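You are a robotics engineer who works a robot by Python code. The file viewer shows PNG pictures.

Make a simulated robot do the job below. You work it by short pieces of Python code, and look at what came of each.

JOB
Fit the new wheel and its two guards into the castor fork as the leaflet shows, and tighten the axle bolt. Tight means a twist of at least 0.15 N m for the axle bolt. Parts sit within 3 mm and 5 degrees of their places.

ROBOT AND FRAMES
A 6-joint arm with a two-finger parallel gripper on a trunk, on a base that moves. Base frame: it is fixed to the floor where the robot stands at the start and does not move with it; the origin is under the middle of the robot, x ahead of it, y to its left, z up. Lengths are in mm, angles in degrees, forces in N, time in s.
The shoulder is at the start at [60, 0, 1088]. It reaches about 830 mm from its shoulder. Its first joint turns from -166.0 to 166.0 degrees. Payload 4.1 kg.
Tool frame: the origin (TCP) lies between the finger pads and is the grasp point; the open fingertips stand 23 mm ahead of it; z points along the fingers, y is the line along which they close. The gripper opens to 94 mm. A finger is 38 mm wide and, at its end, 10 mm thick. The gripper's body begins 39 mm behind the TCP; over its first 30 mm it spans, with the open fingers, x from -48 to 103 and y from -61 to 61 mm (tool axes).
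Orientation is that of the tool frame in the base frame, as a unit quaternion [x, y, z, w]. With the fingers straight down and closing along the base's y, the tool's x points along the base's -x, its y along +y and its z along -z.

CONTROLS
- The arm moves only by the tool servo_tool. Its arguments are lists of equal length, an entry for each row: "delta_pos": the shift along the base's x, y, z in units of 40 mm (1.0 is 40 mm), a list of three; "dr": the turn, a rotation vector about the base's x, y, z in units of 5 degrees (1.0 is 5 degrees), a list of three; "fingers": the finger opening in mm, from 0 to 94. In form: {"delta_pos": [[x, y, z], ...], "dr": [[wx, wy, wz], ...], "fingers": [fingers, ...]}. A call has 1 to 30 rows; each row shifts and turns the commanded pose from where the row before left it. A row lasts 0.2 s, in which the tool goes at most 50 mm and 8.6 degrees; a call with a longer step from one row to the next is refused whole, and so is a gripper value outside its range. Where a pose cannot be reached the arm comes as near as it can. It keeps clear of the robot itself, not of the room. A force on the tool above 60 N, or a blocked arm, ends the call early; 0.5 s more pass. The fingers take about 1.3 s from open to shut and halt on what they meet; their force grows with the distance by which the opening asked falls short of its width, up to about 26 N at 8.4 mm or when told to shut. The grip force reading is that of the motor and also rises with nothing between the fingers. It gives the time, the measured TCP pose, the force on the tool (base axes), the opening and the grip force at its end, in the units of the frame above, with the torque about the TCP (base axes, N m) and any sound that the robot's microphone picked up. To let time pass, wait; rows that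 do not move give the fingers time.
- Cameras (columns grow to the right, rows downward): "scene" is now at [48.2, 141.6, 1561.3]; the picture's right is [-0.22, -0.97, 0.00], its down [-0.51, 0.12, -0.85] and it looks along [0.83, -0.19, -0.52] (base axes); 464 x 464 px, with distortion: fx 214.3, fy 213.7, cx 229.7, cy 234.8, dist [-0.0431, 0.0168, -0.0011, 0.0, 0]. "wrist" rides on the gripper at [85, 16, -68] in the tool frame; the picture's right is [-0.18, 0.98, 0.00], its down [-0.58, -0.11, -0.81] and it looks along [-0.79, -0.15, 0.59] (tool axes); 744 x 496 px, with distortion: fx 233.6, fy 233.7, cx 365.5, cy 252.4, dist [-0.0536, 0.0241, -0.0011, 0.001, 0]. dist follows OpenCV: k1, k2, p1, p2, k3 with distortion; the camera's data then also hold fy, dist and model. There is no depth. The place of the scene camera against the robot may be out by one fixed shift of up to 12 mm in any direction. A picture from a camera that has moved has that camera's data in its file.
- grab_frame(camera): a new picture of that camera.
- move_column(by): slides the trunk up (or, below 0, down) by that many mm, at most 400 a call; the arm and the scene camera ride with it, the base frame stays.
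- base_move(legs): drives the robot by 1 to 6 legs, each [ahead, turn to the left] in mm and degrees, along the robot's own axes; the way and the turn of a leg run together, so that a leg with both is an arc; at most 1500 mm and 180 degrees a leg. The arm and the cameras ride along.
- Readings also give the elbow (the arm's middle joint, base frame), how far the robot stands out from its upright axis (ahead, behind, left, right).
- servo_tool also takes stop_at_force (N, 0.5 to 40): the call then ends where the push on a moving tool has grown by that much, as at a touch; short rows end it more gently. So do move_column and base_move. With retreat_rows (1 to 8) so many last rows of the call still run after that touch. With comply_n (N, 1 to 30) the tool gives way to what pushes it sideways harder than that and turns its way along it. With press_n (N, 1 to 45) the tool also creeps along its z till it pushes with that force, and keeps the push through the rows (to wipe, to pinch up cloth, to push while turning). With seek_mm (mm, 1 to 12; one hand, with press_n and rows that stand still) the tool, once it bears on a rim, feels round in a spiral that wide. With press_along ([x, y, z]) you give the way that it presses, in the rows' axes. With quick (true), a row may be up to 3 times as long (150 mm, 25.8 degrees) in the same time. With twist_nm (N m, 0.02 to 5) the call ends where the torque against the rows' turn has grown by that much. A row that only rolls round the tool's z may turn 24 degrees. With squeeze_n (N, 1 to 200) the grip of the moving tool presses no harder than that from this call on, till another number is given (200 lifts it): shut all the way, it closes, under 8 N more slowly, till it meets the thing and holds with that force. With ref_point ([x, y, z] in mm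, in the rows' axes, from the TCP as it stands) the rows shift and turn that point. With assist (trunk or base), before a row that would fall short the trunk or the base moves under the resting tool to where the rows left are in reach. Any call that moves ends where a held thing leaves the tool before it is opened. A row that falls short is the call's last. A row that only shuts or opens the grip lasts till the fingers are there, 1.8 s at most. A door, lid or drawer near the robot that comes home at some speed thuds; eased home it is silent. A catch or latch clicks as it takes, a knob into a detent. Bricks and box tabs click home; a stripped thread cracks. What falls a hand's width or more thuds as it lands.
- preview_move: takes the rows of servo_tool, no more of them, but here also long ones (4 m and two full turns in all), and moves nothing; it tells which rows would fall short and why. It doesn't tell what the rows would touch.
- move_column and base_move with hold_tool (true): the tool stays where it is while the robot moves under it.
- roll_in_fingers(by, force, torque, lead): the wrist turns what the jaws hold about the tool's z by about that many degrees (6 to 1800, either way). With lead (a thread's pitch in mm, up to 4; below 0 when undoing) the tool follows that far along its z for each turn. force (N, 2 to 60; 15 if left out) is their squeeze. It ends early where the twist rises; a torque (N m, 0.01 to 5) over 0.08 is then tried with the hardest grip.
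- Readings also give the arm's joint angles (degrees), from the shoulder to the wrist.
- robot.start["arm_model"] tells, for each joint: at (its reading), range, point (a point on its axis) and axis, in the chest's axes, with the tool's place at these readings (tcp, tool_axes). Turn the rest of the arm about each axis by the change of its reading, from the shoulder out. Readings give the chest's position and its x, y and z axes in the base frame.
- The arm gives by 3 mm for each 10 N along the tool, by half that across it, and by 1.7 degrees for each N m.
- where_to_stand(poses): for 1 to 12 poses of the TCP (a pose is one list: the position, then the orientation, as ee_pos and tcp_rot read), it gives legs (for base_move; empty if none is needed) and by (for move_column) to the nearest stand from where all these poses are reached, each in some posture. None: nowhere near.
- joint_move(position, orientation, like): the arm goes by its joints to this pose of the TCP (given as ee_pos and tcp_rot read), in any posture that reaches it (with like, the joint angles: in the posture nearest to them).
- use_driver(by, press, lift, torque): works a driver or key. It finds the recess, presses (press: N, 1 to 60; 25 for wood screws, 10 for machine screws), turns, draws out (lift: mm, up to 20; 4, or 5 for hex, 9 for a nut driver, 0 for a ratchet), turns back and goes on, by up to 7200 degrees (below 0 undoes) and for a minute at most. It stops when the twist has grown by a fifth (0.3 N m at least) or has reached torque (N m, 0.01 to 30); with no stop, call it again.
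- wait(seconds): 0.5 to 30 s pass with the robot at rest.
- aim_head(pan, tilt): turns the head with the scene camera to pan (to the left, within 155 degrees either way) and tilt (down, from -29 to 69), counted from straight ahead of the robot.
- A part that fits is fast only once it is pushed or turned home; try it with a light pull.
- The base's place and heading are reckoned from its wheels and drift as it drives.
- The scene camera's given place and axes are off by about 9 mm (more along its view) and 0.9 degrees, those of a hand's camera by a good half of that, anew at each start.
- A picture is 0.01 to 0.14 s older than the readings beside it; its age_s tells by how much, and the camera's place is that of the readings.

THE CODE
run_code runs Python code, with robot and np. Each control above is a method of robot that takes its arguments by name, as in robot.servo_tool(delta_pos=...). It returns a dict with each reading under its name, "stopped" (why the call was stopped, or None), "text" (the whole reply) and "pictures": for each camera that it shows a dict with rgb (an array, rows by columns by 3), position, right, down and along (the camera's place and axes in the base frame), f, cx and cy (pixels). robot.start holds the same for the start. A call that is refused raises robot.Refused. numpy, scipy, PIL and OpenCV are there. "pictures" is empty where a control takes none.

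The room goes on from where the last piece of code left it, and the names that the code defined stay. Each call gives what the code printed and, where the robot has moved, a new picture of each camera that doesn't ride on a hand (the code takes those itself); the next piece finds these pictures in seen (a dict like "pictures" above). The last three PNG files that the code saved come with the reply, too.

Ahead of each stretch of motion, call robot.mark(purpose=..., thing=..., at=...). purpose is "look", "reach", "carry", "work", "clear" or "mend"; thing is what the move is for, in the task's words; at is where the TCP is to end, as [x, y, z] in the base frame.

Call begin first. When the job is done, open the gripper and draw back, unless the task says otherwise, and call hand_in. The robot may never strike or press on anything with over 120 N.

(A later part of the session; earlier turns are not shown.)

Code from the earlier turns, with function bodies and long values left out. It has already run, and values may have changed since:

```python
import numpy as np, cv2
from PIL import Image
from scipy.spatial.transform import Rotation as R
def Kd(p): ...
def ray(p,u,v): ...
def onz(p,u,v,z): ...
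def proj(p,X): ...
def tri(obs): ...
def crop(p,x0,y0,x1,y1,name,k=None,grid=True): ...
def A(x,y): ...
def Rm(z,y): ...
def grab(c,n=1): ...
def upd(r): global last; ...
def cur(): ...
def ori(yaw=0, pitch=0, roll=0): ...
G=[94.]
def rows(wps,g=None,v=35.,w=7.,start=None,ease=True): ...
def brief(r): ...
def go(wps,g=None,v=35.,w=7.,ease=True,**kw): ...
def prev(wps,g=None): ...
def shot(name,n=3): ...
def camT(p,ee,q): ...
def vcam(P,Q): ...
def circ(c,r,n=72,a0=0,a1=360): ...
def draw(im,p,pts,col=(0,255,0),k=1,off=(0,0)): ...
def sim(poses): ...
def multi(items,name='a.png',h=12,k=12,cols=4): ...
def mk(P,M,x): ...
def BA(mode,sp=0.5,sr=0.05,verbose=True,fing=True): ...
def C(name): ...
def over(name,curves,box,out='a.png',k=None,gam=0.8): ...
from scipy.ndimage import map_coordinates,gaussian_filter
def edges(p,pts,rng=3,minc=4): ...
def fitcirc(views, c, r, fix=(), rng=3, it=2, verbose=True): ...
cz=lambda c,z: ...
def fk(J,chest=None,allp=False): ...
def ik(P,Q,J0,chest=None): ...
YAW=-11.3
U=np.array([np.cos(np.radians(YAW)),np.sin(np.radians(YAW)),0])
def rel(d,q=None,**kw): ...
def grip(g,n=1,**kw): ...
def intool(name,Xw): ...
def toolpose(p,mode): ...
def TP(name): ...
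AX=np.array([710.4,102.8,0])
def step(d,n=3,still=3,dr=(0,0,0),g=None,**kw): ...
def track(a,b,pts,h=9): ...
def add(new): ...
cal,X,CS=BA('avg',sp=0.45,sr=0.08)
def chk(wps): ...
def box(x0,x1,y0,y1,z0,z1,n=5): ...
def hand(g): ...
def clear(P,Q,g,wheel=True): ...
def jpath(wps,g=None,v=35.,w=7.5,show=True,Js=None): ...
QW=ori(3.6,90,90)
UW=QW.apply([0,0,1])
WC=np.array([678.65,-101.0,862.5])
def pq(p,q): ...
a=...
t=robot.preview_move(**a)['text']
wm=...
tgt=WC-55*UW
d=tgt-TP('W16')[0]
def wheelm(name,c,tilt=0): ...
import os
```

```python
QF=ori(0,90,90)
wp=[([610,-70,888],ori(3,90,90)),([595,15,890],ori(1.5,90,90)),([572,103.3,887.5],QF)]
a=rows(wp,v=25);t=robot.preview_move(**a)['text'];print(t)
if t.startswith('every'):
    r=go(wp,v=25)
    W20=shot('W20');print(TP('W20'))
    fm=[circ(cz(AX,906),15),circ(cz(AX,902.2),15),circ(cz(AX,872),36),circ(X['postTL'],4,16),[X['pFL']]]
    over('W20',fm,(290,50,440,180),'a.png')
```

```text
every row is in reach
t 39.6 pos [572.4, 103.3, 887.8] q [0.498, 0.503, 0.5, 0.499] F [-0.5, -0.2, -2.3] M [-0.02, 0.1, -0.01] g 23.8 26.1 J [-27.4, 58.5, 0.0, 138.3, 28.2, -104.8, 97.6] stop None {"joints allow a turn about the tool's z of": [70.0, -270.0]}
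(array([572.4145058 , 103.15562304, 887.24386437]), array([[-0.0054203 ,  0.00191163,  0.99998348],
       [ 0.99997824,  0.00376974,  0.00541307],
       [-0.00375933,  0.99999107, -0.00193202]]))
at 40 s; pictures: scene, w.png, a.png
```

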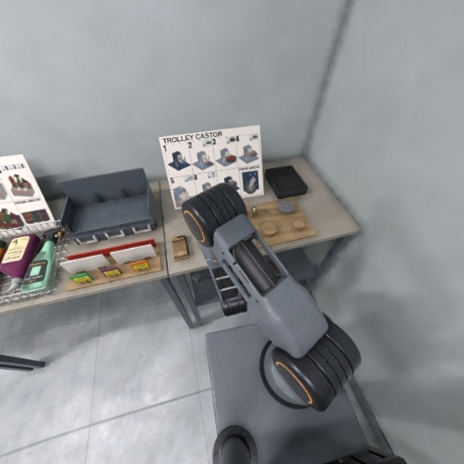

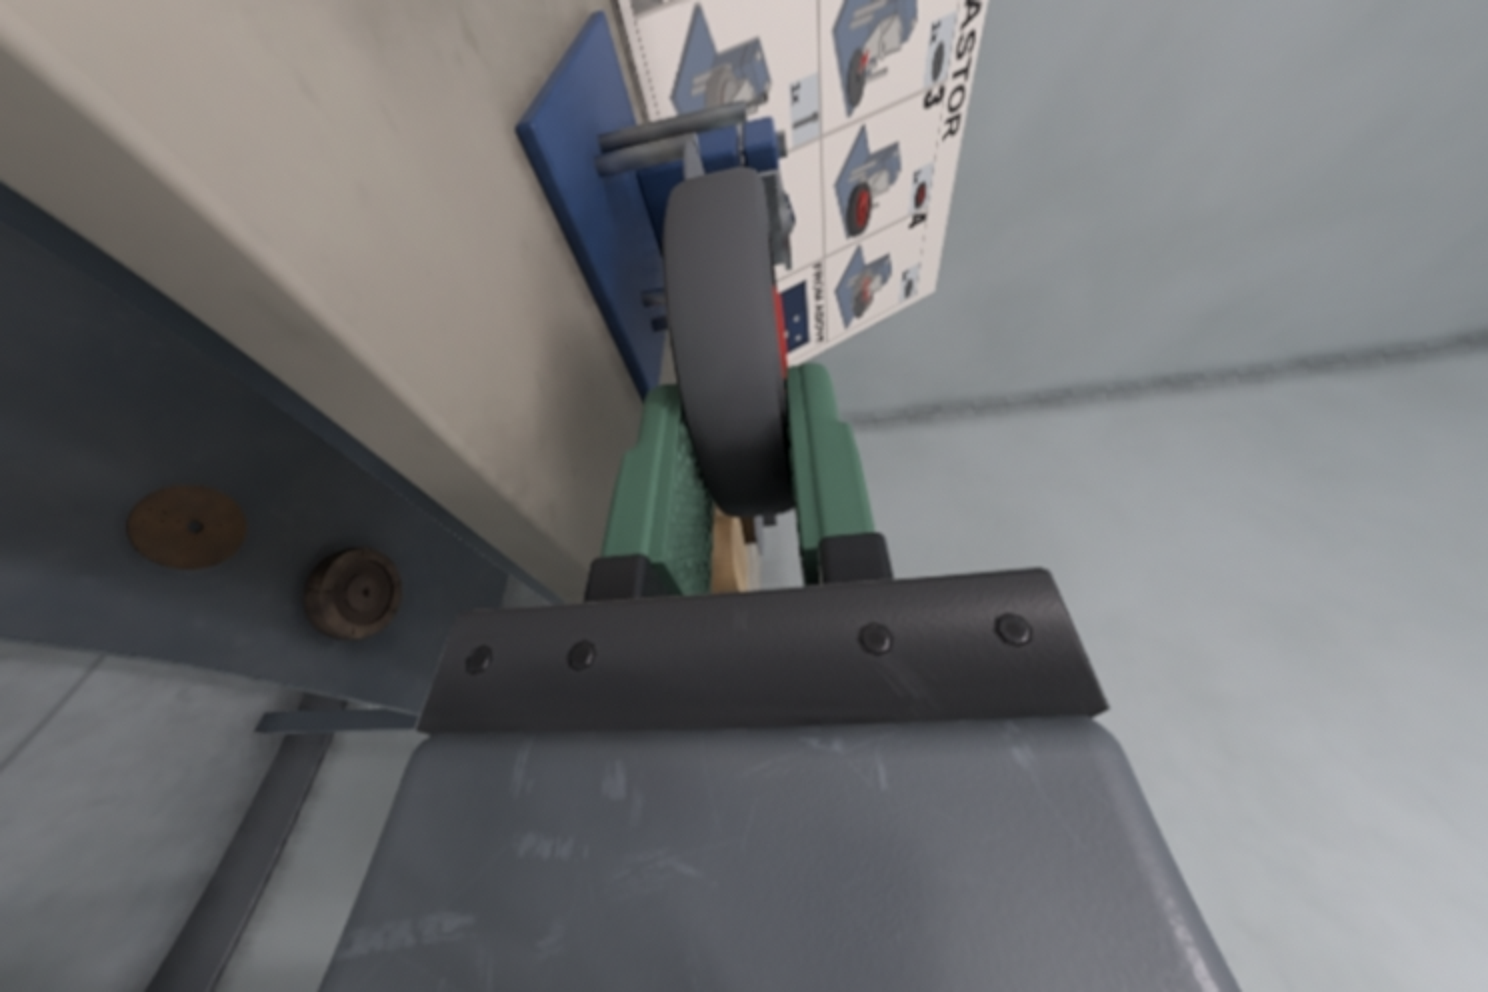

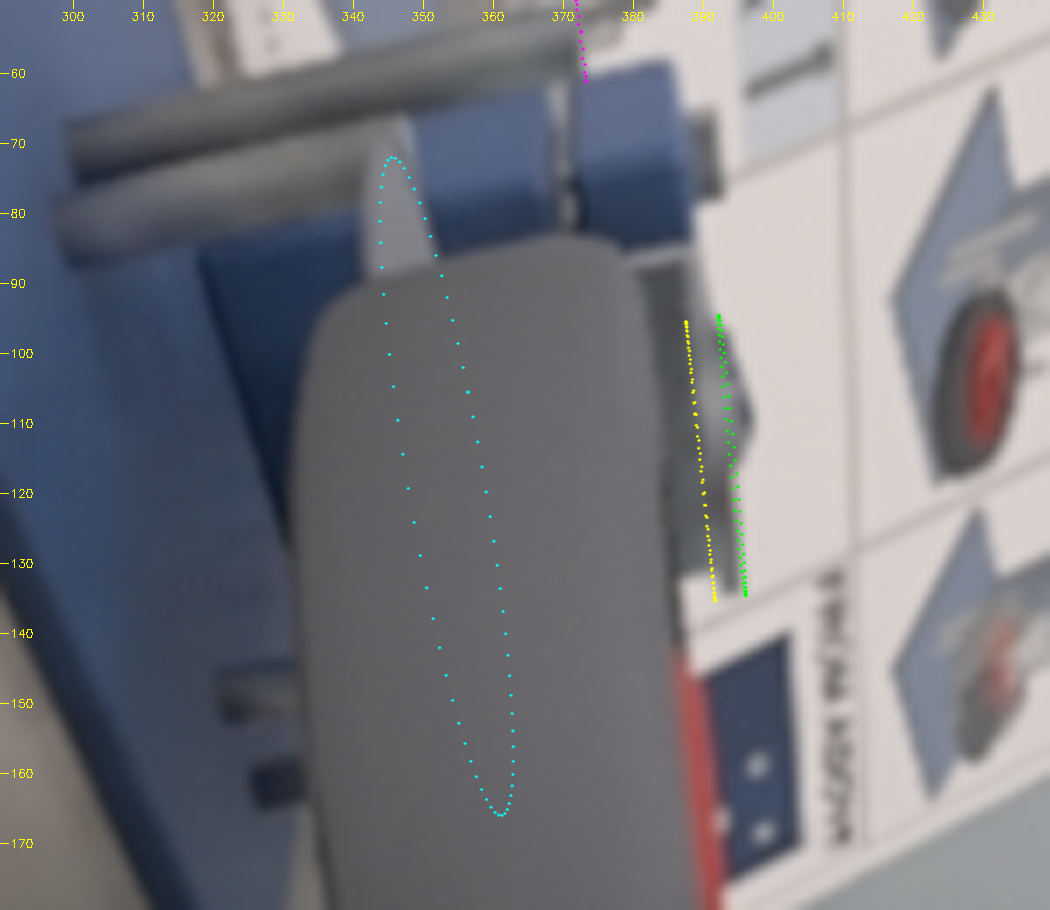

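```python
r=rel([[20,0,-1.1],[75,0.3,-1.1]],v=5,stop_at_force=4)
W21=shot('W21');print(TP('W21'))
over('W21',fm,(280,60,450,280),'w.png')
```

```text
t 43.5 pos [648.0, 101.9, 885.3] q [0.497, 0.503, 0.5, 0.5] F [-1.0, 0.5, -1.4] M [0.01, 0.05, 0.0] g 23.8 26.7 J [-20.4, 57.7, 0.0, 127.1, 20.2, -94.5, 91.4] stop None {"joints allow a turn about the tool's z of": [80.0, -260.0]}
(array([647.25816608, 102.29061873, 886.11732163]), array([[-0.00694288, -0.00174608,  0.99997437],
       [ 0.99995733,  0.0060816 ,  0.00695338],
       [-0.00609358,  0.99997998,  0.00170378]]))
at 44 s; pictures: scene, w.png
```

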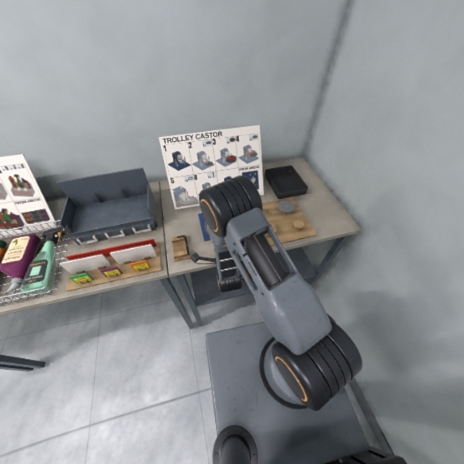

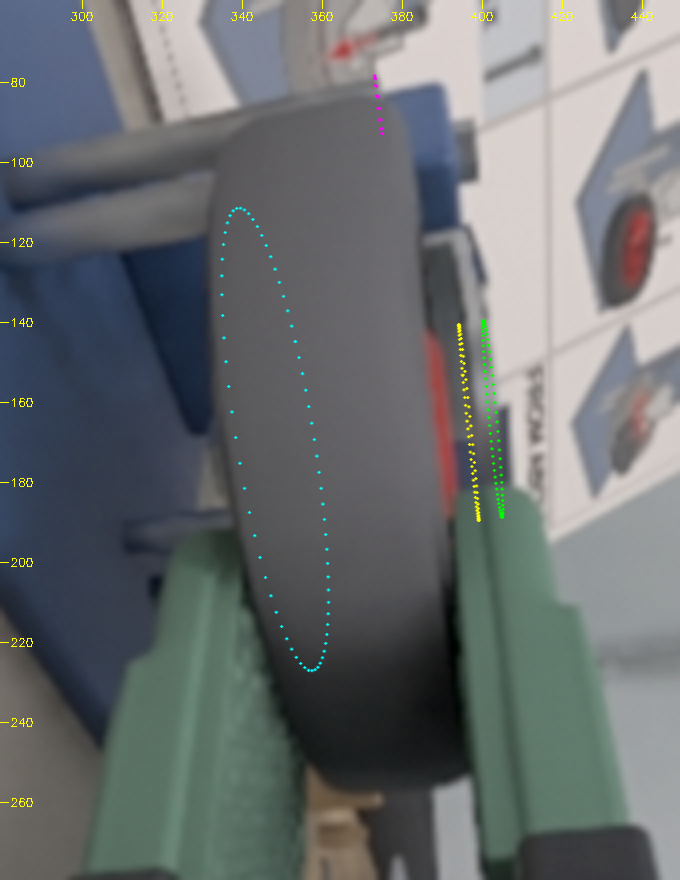

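```python
r=step([2.2,1.2,-1.6],n=3,still=4)
if r['mean force'][2]<-1.0: r=step([0,0,-0.9],n=1,still=4)
W22=shot('W22');print(TP('W22')[0])
over('W22',fm,(280,60,450,280),'w.png')
```

```text
t 45.0 pos [650.4, 103.8, 886.6] q [0.496, 0.501, 0.502, 0.5] F [-1.1, 1.0, 2.0] M [0.0, -0.09, 0.02] g 23.8 26.3 J [-20.5, 58.0, 0.0, 126.6, 20.2, -94.5, 91.3] stop None {'mean force': [-1.42, 0.58, 2.44], "joints allow a turn about the tool's z of": [80.0, -260.0]}
[649.52883786 103.49658064 886.17747088]
at 45 s; pictures: scene, w.png
```

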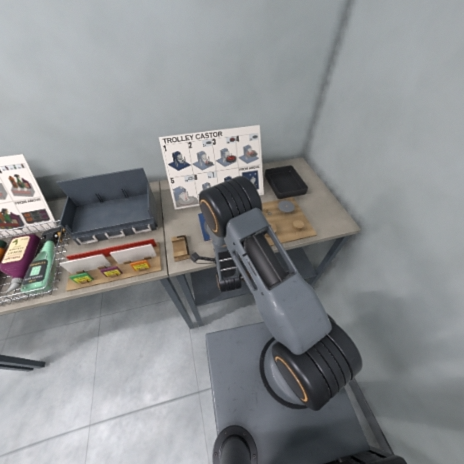

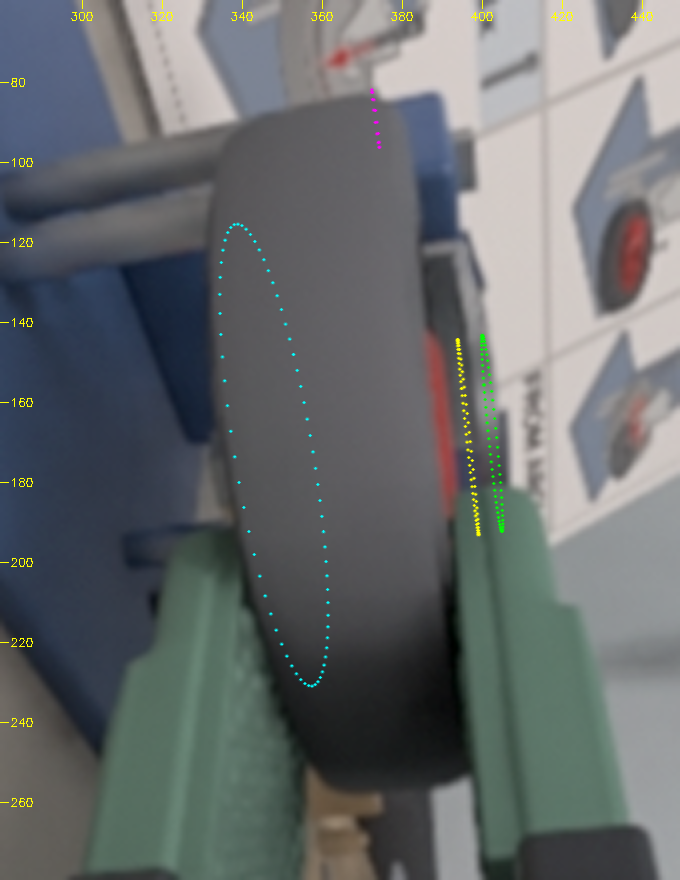

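```python
robot.mark(purpose='clear',thing='new wheel',at=[626,103.5,886])
r=grip(33)
W23=shot('W23')
r=step([-23.5,0,0.8],n=4,still=0)
W24=shot('W24');print(TP('W24')[0])
def wmod(c): return [circ(np.array(c)+[0,0,h],r_) for r_,h in((20,13.3),(47,11.3),(50,0),(47,-11.3))]
def side(*fs,out='w.png'):
    ims=[np.array(Image.open(f)) for f in fs];h=max(i.shape[0] for i in ims)
    for f in fs: os.remove(f)
    Image.fromarray(np.hstack([np.pad(i,((0,h-i.shape[0]),(0,4),(0,0))) for i in ims])).save(out)
over('W23',wmod([703.2,103.3,886]),(290,50,450,280),'a.png');over('W24',wmod([703.2,103.3,886]),(290,50,450,280),'b.png');side('a.png','b.png')
```

```text
t 46.6 pos [650.3, 104.0, 886.5] q [0.496, 0.501, 0.503, 0.5] F [-0.6, -0.3, 0.3] M [-0.02, 0.0, 0.03] g 32.8 0.0 J [-20.5, 58.0, 0.0, 126.6, 20.3, -94.6, 91.4] stop None {'mean force': [-0.2, 0.1, 0.47], "joints allow a turn about the tool's z of": [80.0, -260.0]}
t 47.8 pos [625.7, 103.5, 885.9] q [0.5, 0.501, 0.499, 0.5] F [0.2, 0.5, -0.6] M [-0.07, 0.01, 0.0] g 32.8 0.0 J [-22.5, 57.7, 0.0, 130.4, 22.8, -97.2, 93.0] stop None {"joints allow a turn about the tool's z of": [80.0, -260.0]}
[625.58326873 103.04608314 885.65203445]
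at 48 s; pictures: scene, w.png
```

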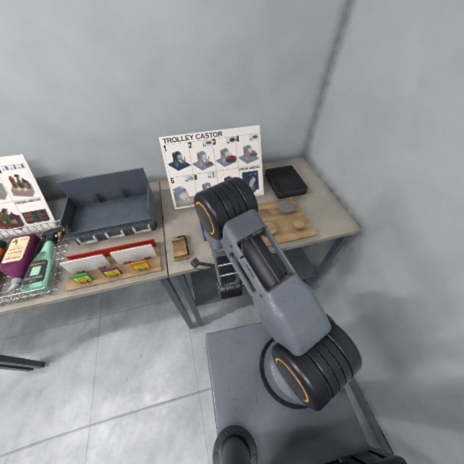

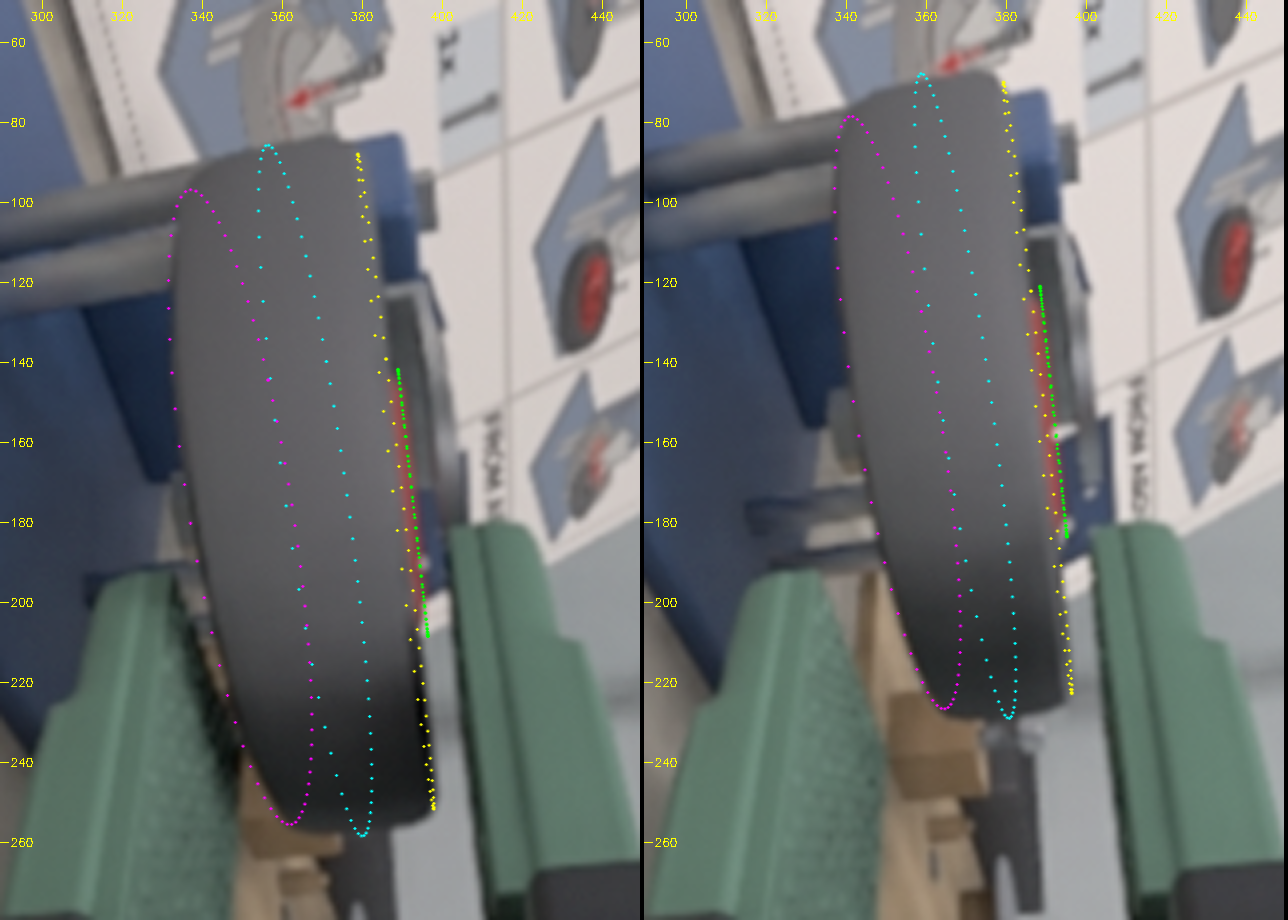

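```python
robot.mark(purpose='work',thing='new wheel',at=[638,103,886])
r=grip(0)
r=step([11,0,0],n=8,still=3,stop_at_force=4)
W25=shot('W25');print(TP('W25')[0])
over('W25',wmod([710.4,103.1,885.7])+fm[:2],(290,50,450,280),'w.png')
```

```text
t 48.8 pos [625.8, 103.7, 885.8] q [0.5, 0.501, 0.499, 0.5] F [-0.3, -0.4, 0.3] M [0.0, 0.02, -0.02] g 0.0 20.3 J [-22.5, 57.7, 0.0, 130.4, 22.9, -97.2, 93.0] stop None {'mean force': [0.16, 0.09, -0.1], "joints allow a turn about the tool's z of": [80.0, -260.0]}
t 51.2 pos [637.4, 103.7, 884.3] q [0.5, 0.501, 0.499, 0.5] F [-1.6, 0.1, 0.4] M [-0.01, 0.0, 0.0] g 0.0 20.5 J [-21.7, 57.8, 0.0, 128.6, 22.0, -95.7, 92.2] stop stopped in row 9: the force on the tool changed by as much as was asked; the commanded pose now lies on the row's line, as far along as the tool got {"joints allow a turn about the tool's z of": [80.0, -260.0], 'stopped in row 9': "the force on the tool changed by as much as was asked; the commanded pose now lies on the row's line, as far along as the tool got"}
[636.684893   103.50030862 884.33649064]
at 51 s; pictures: scene, w.png
```

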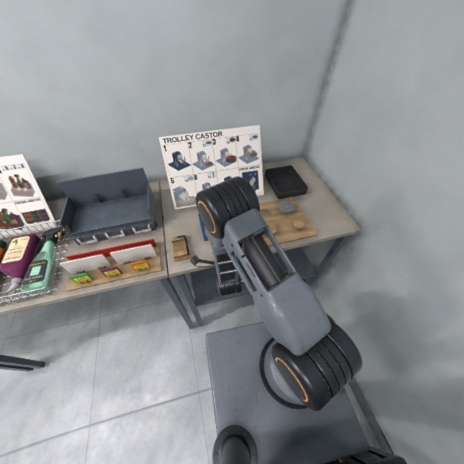

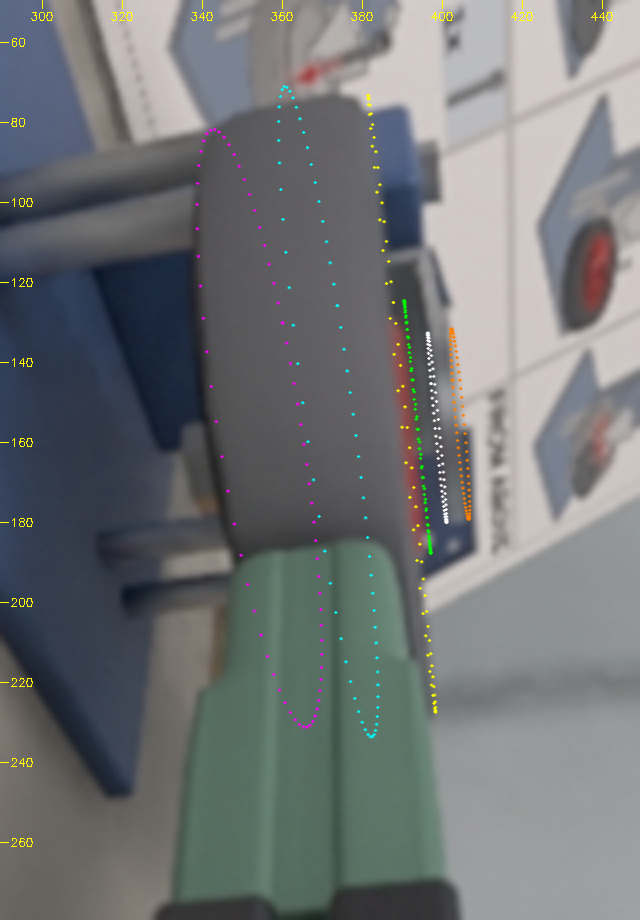

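```python
r=step([1.5,-0.2,0],n=2,still=4)
W26=shot('W26');print(TP('W26')[0])
over('W25',[],(290,50,450,280),'a.png');over('W26',[],(290,50,450,280),'b.png');side('a.png','b.png')
```

```text
t 52.5 pos [637.5, 103.8, 884.4] q [0.5, 0.501, 0.499, 0.5] F [-2.0, -0.8, -0.1] M [-0.01, 0.0, -0.01] g 0.0 20.1 J [-21.7, 57.8, 0.0, 128.5, 21.9, -95.7, 92.2] stop None {'mean force': [-2.29, 0.1, 0.1], "joints allow a turn about the tool's z of": [80.0, -260.0]}
[636.74701185 103.55691896 884.40296687]
at 53 s; pictures: scene, w.png
```

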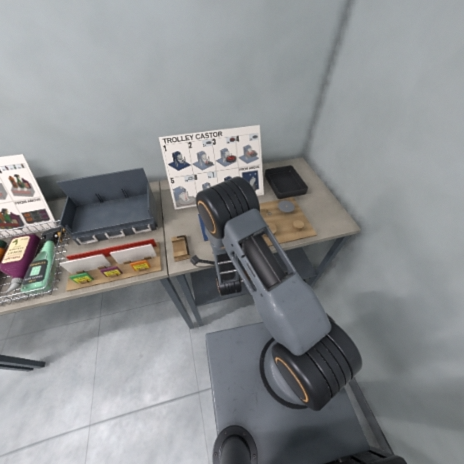

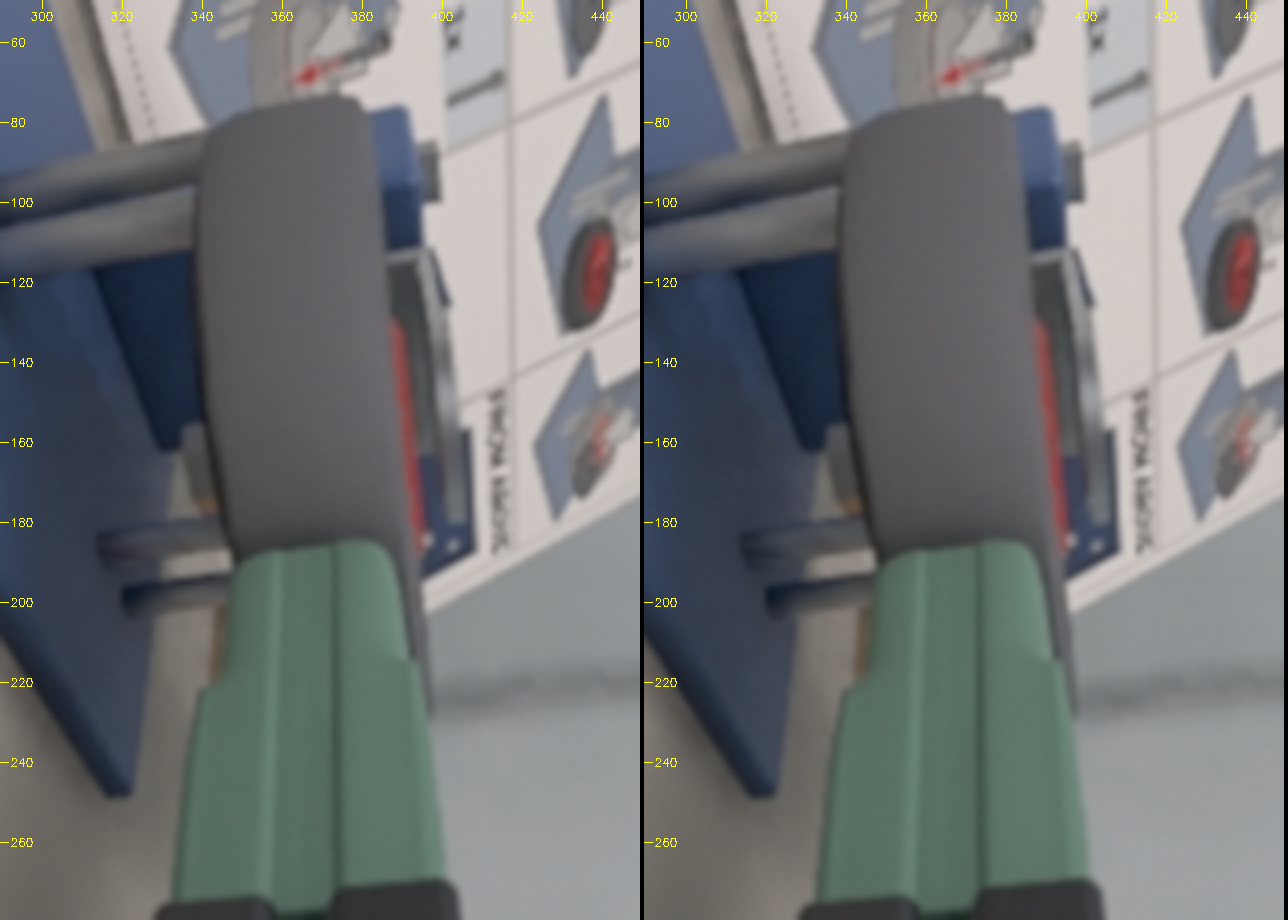

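```python
r=step([1.5,0,0],n=2,still=4)
W27=shot('W27');print(TP('W27')[0])
over('W26',[],(290,50,450,280),'a.png');over('W27',[],(290,50,450,280),'b.png');side('a.png','b.png')
over('W27',[],(370,100,420,200),'a.png')
```

```text
t 53.8 pos [637.7, 103.8, 884.5] q [0.5, 0.501, 0.499, 0.5] F [-6.0, 1.0, 0.9] M [-0.01, -0.04, 0.06] g 0.0 19.6 J [-21.6, 57.8, 0.0, 128.5, 21.7, -95.6, 92.1] stop None {'mean force': [-6.92, 1.5, 0.76], "joints allow a turn about the tool's z of": [80.0, -260.0]}
[636.92490989 103.61366431 884.53386457]
at 54 s; pictures: scene, w.png, a.png
```

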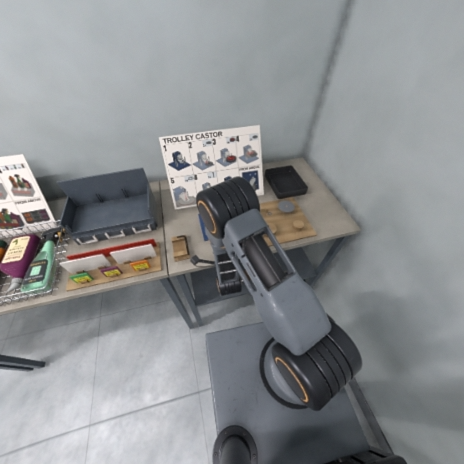

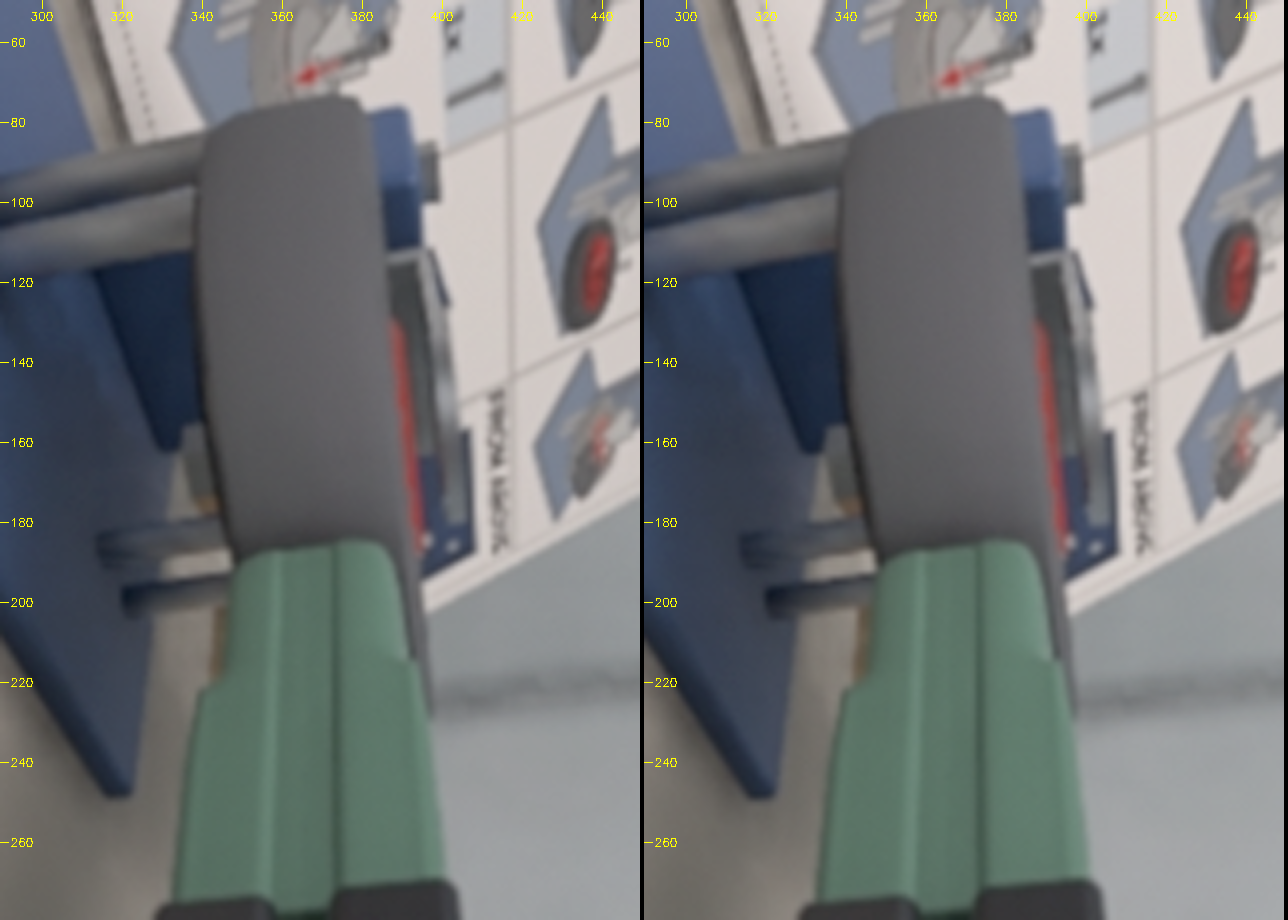

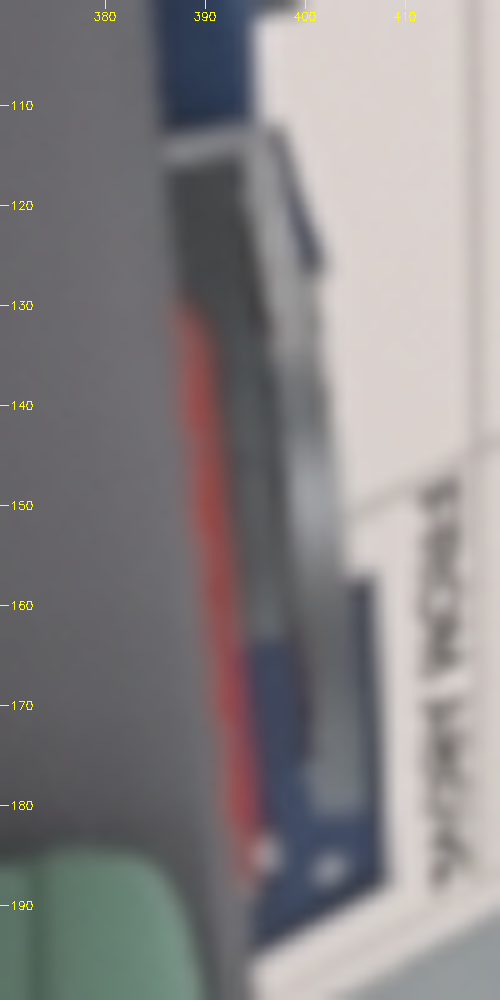

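```python
def edge_v(p,u,v0,v1,w=1):
    im=p['rgb'].astype(float);vs=np.arange(v0,v1,.05)
    f=lambda d:np.mean([np.stack([map_coordinates(im[...,c],[vs+d,0*vs+u+k],order=3) for c in range(3)],1) for k in range(-w,w+1)],0)
    g=np.linalg.norm(f(.8)-f(-.8),axis=1);return vs[g.argmax()]
def sdist(p,u,v,c):
    o,d=ray(p,u,v);n=np.array([-d[1],d[0]]);n/=np.linalg.norm(n);return round(float((o[:2]-np.array(c[:2]))@n),2),n.round(2)
A0=[710.4,103.1]
p=C('W27')
for nm,u,v0,v1,c in(('wheel top',362,72.5,79,A0),('cheek',403,177,185,A0),('postTL left',320,81,91,X['postTL']),('postSL right',315,110,120,X['postSL']),('postSR a',335,177,185,X['postSR']),('postTR b',335,200,208,X['postTR'])):
    v=edge_v(p,u,v0,v1);print(nm,round(v,2),sdist(p,u,v,c))
p=C('W24')
for nm,u,v0,v1,c in(('wheel top',360,66,73,[703.4,103.1]),('wheel bot',380,225,233,[703.4,103.1]),('cheek',401,170,178,A0)):
    v=edge_v(p,u,v0,v1);print(nm,round(v,2),sdist(p,u,v,c))
p=C('W20');P,M=TP('W20')
for nm,u,v0,v1 in(('wheel top',357,82,89),('wheel bot',379,253,261)):
    v=edge_v(p,u,v0,v1);print(nm,round(v,2),sdist(p,u,v,P+M@[0,0,54]))
```

```text
wheel top 75.25 (48.36, array([0.26, 0.96]))
cheek 184.95 (-18.25, array([0.62, 0.79]))
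postTL left 85.9 (4.24, array([0.27, 0.96]))
postSL right 116.25 (-4.1, array([0.35, 0.94]))
postSR a 179.7 (3.8, array([0.57, 0.82]))
postTR b 202.3 (-3.6, array([0.64, 0.77]))
wheel top 69.2 (49.46, array([0.25, 0.97]))
wheel bot 229.45 (-50.19, array([0.74, 0.67]))
cheek 174.05 (-18.12, array([0.58, 0.81]))
wheel top 85.4 (49.28, array([0.29, 0.96]))
wheel bot 257.35 (-49.84, array([0.81, 0.58]))
at 54 s; pictures: none, as the robot has not moved
```

```python
r=step([-0.5,1.6,0],n=2,still=4)
W28=shot('W28');print(TP('W28')[0])
p=C('W28')
for nm,u,v0,v1,c in(('wheel top',362,72.5,81,A0),('postTL left',320,81,91,X['postTL']),('postSL right',315,110,122,X['postSL']),('postSR a',335,177,185,X['postSR']),('postTR b',335,200,208,X['postTR'])):
    v=edge_v(p,u,v0,v1);print(nm,round(v,2),sdist(p,u,v,c))
over('W27',[],(290,50,450,280),'a.png');over('W28',[],(290,50,450,280),'b.png');side('a.png','b.png')
```

```text
t 55.1 pos [637.7, 105.9, 884.8] q [0.5, 0.501, 0.499, 0.5] F [-4.9, -0.2, 0.5] M [-0.02, 0.01, 0.0] g 0.0 20.1 J [-21.9, 57.8, 0.0, 128.3, 22.1, -95.4, 92.1] stop None {'mean force': [-5.35, -0.06, 0.54], "joints allow a turn about the tool's z of": [80.0, -260.0]}
[637.39794933 105.6382633  885.15690678]
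wheel top 77.15 (49.47, array([0.27, 0.96]))
postTL left 89.55 (4.03, array([0.28, 0.96]))
postSL right 118.8 (-3.76, array([0.36, 0.93]))
postSR a 181.25 (4.18, array([0.58, 0.82]))
postTR b 203.9 (-3.49, array([0.65, 0.76]))
at 55 s; pictures: scene, w.png
```

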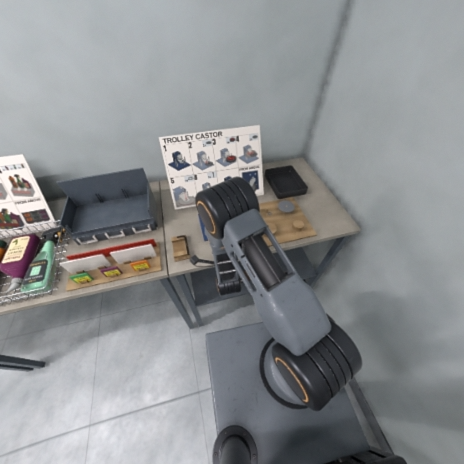

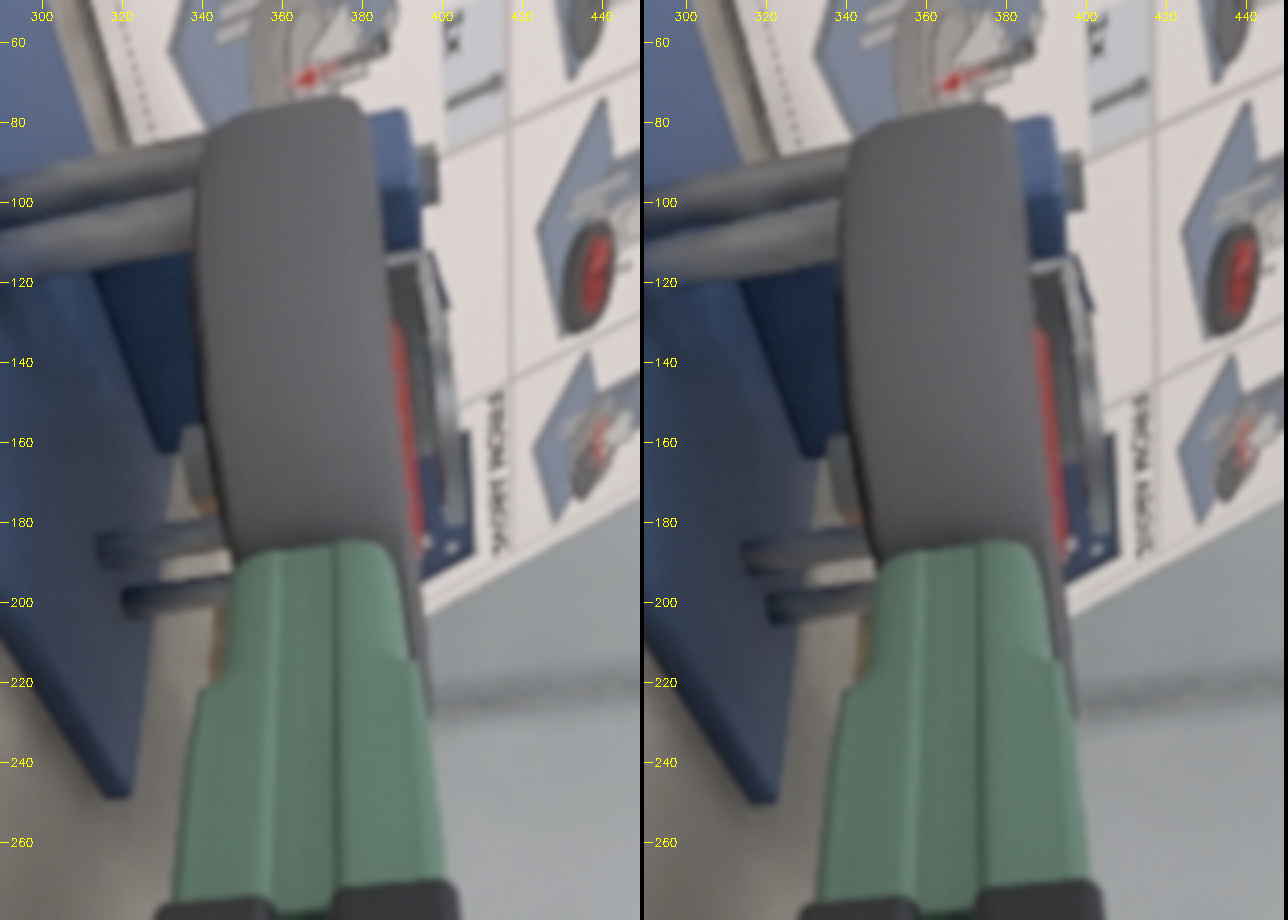

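```python
def clear(P,Q,g):
    H=P+Q.apply(hand(g))
    def cyl(c,r,zt): 
        a=np.linalg.norm(H[:,:2]-c,axis=1)-r;b=H[:,2]-zt;return np.where((a>0)&(b>0),np.hypot(a,b),np.maximum(a,b)).min()
    a=(591-(H[:,1]+103)*0.06)-H[:,0];b=H[:,2]-821
    return dict(table=round(np.maximum(a,b).min()),ped=round(cyl([678.6,-101],28,851)),fork=round(min(cyl([710,103],50,906),cyl([800,100],45,925))),bolt=round(cyl([781,-67],10,885)))
robot.mark(purpose='clear',thing='new wheel',at=[622,105,886])
r=step([-15,0,0.5],n=3,still=0)
pB=np.array([781.8,-211.8,0])-8*U
a=jpath([([612,92,925],ori(3,80,80)),([655,30,965],ori(4,30,20)),([715,-90,950],ori(-8,6,3)),(pB+[0,0,892],ori(YAW))],g=84,Js=[[-20,50,0,137,15,-90,85],[-4,20,0,130,0,0,20],[10,35,0,100,0,40,0],[20,64,0,57,0,58,-9]])
t=robot.preview_move(**{k:v[:30] for k,v in a.items()})['text'];print(t,len(a['dr']))
```

```text
t 56.0 pos [625.4, 104.5, 885.1] q [0.5, 0.501, 0.499, 0.5] F [0.3, 0.3, 0.2] M [-0.02, 0.02, -0.02] g 0.0 20.3 J [-22.9, 57.6, 0.0, 130.4, 23.2, -97.1, 93.0] stop None {"joints allow a turn about the tool's z of": [80.0, -260.0]}
wp [-19.4  42.5   0.  140.7  16.3 -83.1  80.9] 0.0
wp [ -4.   20.2   0.  123.6   0.1   6.2  19.9] 0.0
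wp [ 9.7 38.4  0.  90.8  0.3 44.9  1.1] 0.0
wp [19.9 64.3  0.  53.   0.  62.7 -8.6] 0.0
[623. 102. 894.] [-22.  55.   0. 133.  22. -95.  91.] {'table': 17, 'ped': 153, 'fork': 16, 'bolt': 192}
[615.  97. 911.] [-21.  49.   0. 137.  19. -90.  87.] {'table': 33, 'ped': 152, 'fork': 27, 'bolt': 194}
[613.  92. 926.] [-19.  42.   0. 141.  16. -82.  80.] {'table': 45, 'ped': 147, 'fork': 33, 'bolt': 191}
[623.  91. 932.] [-18.  38.   0. 140.  13. -74.  73.] {'table': 47, 'ped': 141, 'fork': 27, 'bolt': 182}
[631.  91. 936.] [-16.  35.   0. 140.  11. -65.  67.] {'table': 48, 'ped': 137, 'fork': 23, 'bolt': 175}
[637.  90. 939.] [-15.  32.   0. 139.   9. -57.  61.] {'table': 50, 'ped': 134, 'fork': 21, 'bolt': 168}
[642.  89. 942.] [-14.  29.   0. 137.   7. -49.  55.] {'table': 53, 'ped': 131, 'fork': 20, 'bolt': 161}
[647.  86. 945.] [-12.  27.   0. 136.   6. -41.  50.] {'table': 57, 'ped': 128, 'fork': 22, 'bolt': 155}
[650.  81. 948.] [-11.  25.   0. 134.   4. -33.  44.] {'table': 64, 'ped': 124, 'fork': 25, 'bolt': 149}
[652.  74. 951.] [-10.  23.   0. 132.   3. -25.  39.] {'table': 73, 'ped': 120, 'fork': 31, 'bolt': 142}
[654.  65. 955.] [ -9.  22.   0. 130.   2. -16.  33.] {'table': 84, 'ped': 116, 'fork': 38, 'bolt': 136}
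[655.  54. 959.] [ -7.  21.   0. 128.   1.  -7.  28.] {'table': 94, 'ped': 112, 'fork': 37, 'bolt': 131}
[655.  38. 963.] [ -5.  20.   0. 125.   0.   2.  22.] {'table': 103, 'ped': 105, 'fork': 37, 'bolt': 126}
[657.  18. 966.] [ -2.  21.   0. 121.   0.  12.  17.] {'table': 110, 'ped': 98, 'fork': 39, 'bolt': 120}
[668.  -9. 964.] [  1.  24.   0. 114.   0.  23.  12.] {'table': 112, 'ped': 86, 'fork': 40, 'bolt': 107}
[685. -39. 959.] [  4.  29.   0. 106.   0.  32.   7.] {'table': 110, 'ped': 80, 'fork': 50, 'bolt': 91}
[702. -68. 953.] [ 8. 35.  0. 97.  0. 40.  3.] {'table': 106, 'ped': 76, 'fork': 71, 'bolt': 71}
[719. -97. 948.] [10. 40.  0. 89.  0. 46.  0.] {'table': 102, 'ped': 73, 'fork': 98, 'bolt': 49}
[ 736. -127.  940.] [13. 45.  0. 80.  0. 52. -3.] {'table': 95, 'ped': 69, 'fork': 126, 'bolt': 35}
[ 751. -155.  928.] [16. 51.  0. 71.  0. 56. -5.] {'table': 83, 'ped': 63, 'fork': 153, 'bolt': 36}
[ 763. -183.  911.] [18. 58.  0. 62.  0. 60. -7.] {'table': 67, 'ped': 65, 'fork': 176, 'bolt': 55}
[ 771. -202.  898.] [19. 62.  0. 56.  0. 62. -8.] {'table': 54, 'ped': 72, 'fork': 190, 'bolt': 69}
[ 774. -210.  892.] [20. 64.  0. 53.  0. 63. -9.] {'table': 48, 'ped': 77, 'fork': 197, 'bolt': 76}
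every row is in reach 23
at 56 s; pictures: scene
```

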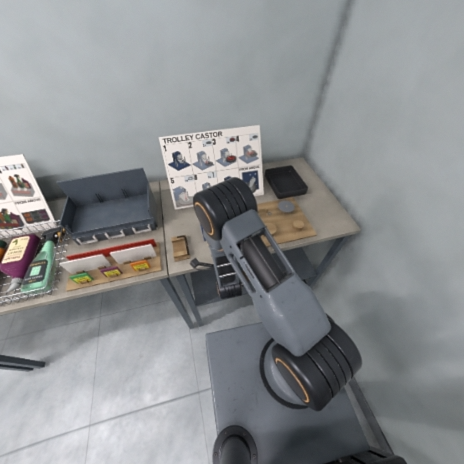

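```python
P,Q=cur();ps=[]
for dp,dr in zip(a['delta_pos'],a['dr']):
    P=P+np.array(dp)*40;Q=R.from_rotvec(np.radians(np.array(dr)*5))*Q;ps.append((P,Q))
model=[circ(cz(AX,906),15),circ(cz(AX,897),50),circ(cz(AX,897),35.5),circ([781,-67,883],6.5),circ([765,-120,828],8)]
sim([ps[i] for i in (10,12,15,16)])
```

```text
at 56 s; pictures: a.png
```

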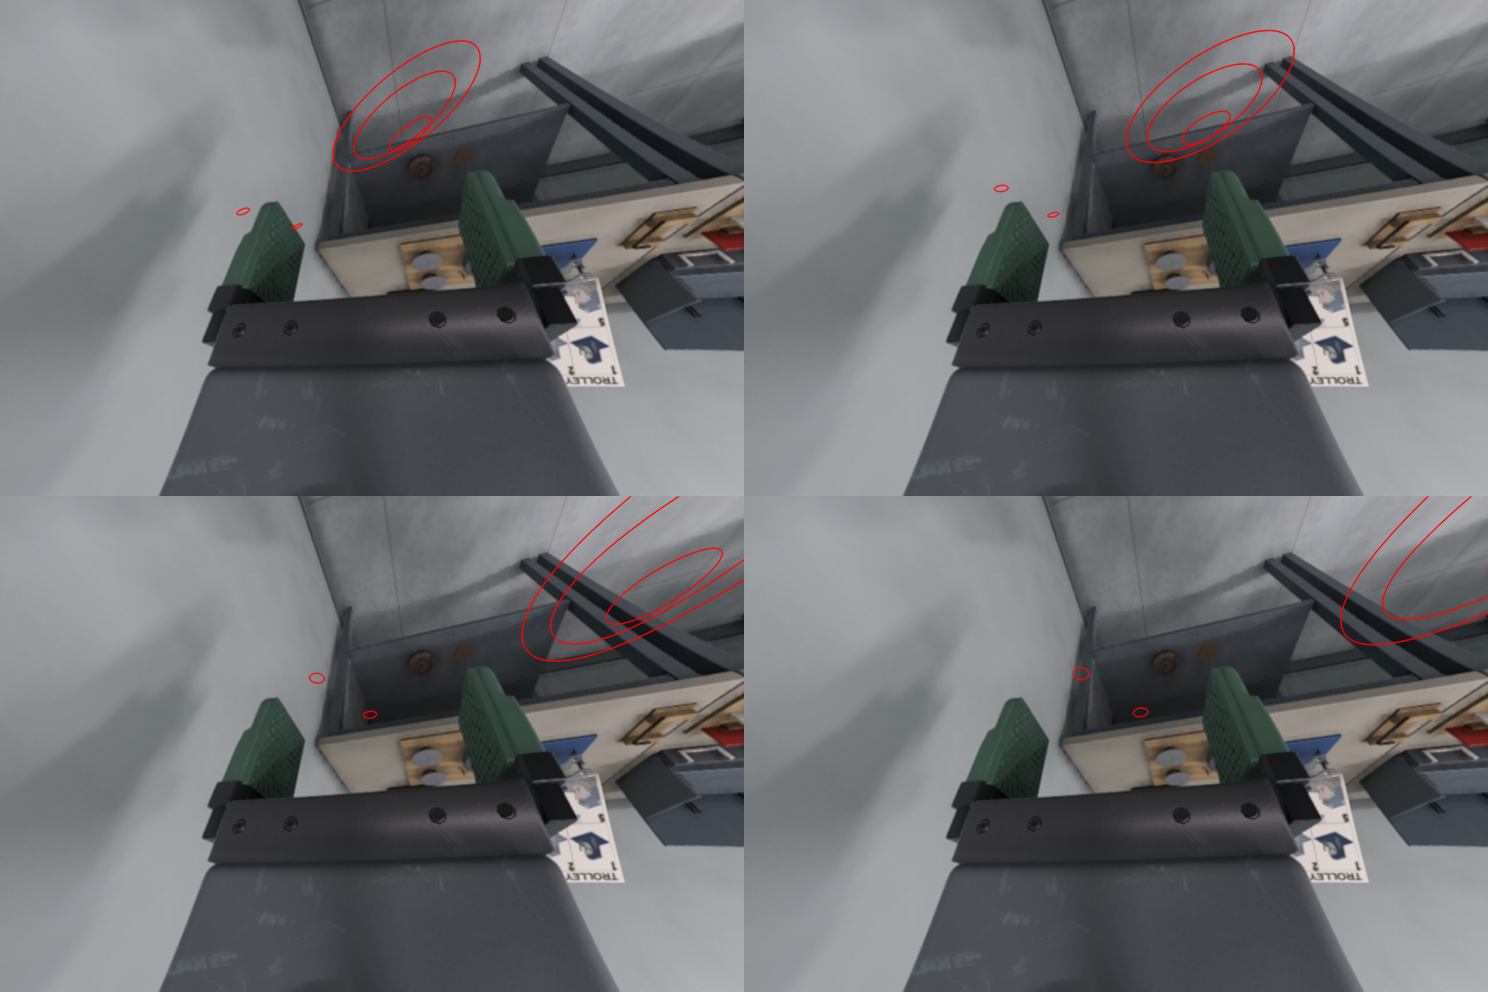

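```python
robot.mark(purpose='reach',thing='second guard',at=(pB+[0,0,872]).round(1).tolist())
a['fingers'][:3]=[15.,40.,65.]
r=upd(robot.servo_tool(**{k:v[:14] for k,v in a.items()}));G[0]=84;brief(r)
W29=shot('W29')
AX=np.array([710.4,103.1,0])
w29=fitcirc({'W29':[(40,300)]},cz(AX,897),35.55,rng=2,fix=(3,))
over('W29',[circ(cz(AX,906),15),circ(cz(AX,897),35.55),circ(cz(AX,897),47),circ(cz(AX,895.8),21),circ(X['postTR'],4,16),circ(X['postTL'],4,16)],(400,0,640,180),'a.png')
```

```text
t 59.3 pos [657.0, 19.1, 967.0] q [0.122, 0.967, 0.037, 0.221] F [1.2, 0.5, -0.4] M [0.01, -0.01, 0.01] g 84.0 0.2 J [-2.5, 20.7, 0.0, 121.0, -0.4, 12.3, 17.4] stop None {"joints allow a turn about the tool's z of": [160.0, -190.0]}
[712.   102.3  897.66  35.55] n 52 med 0.09
at 59 s; pictures: scene, w.png, a.png
```

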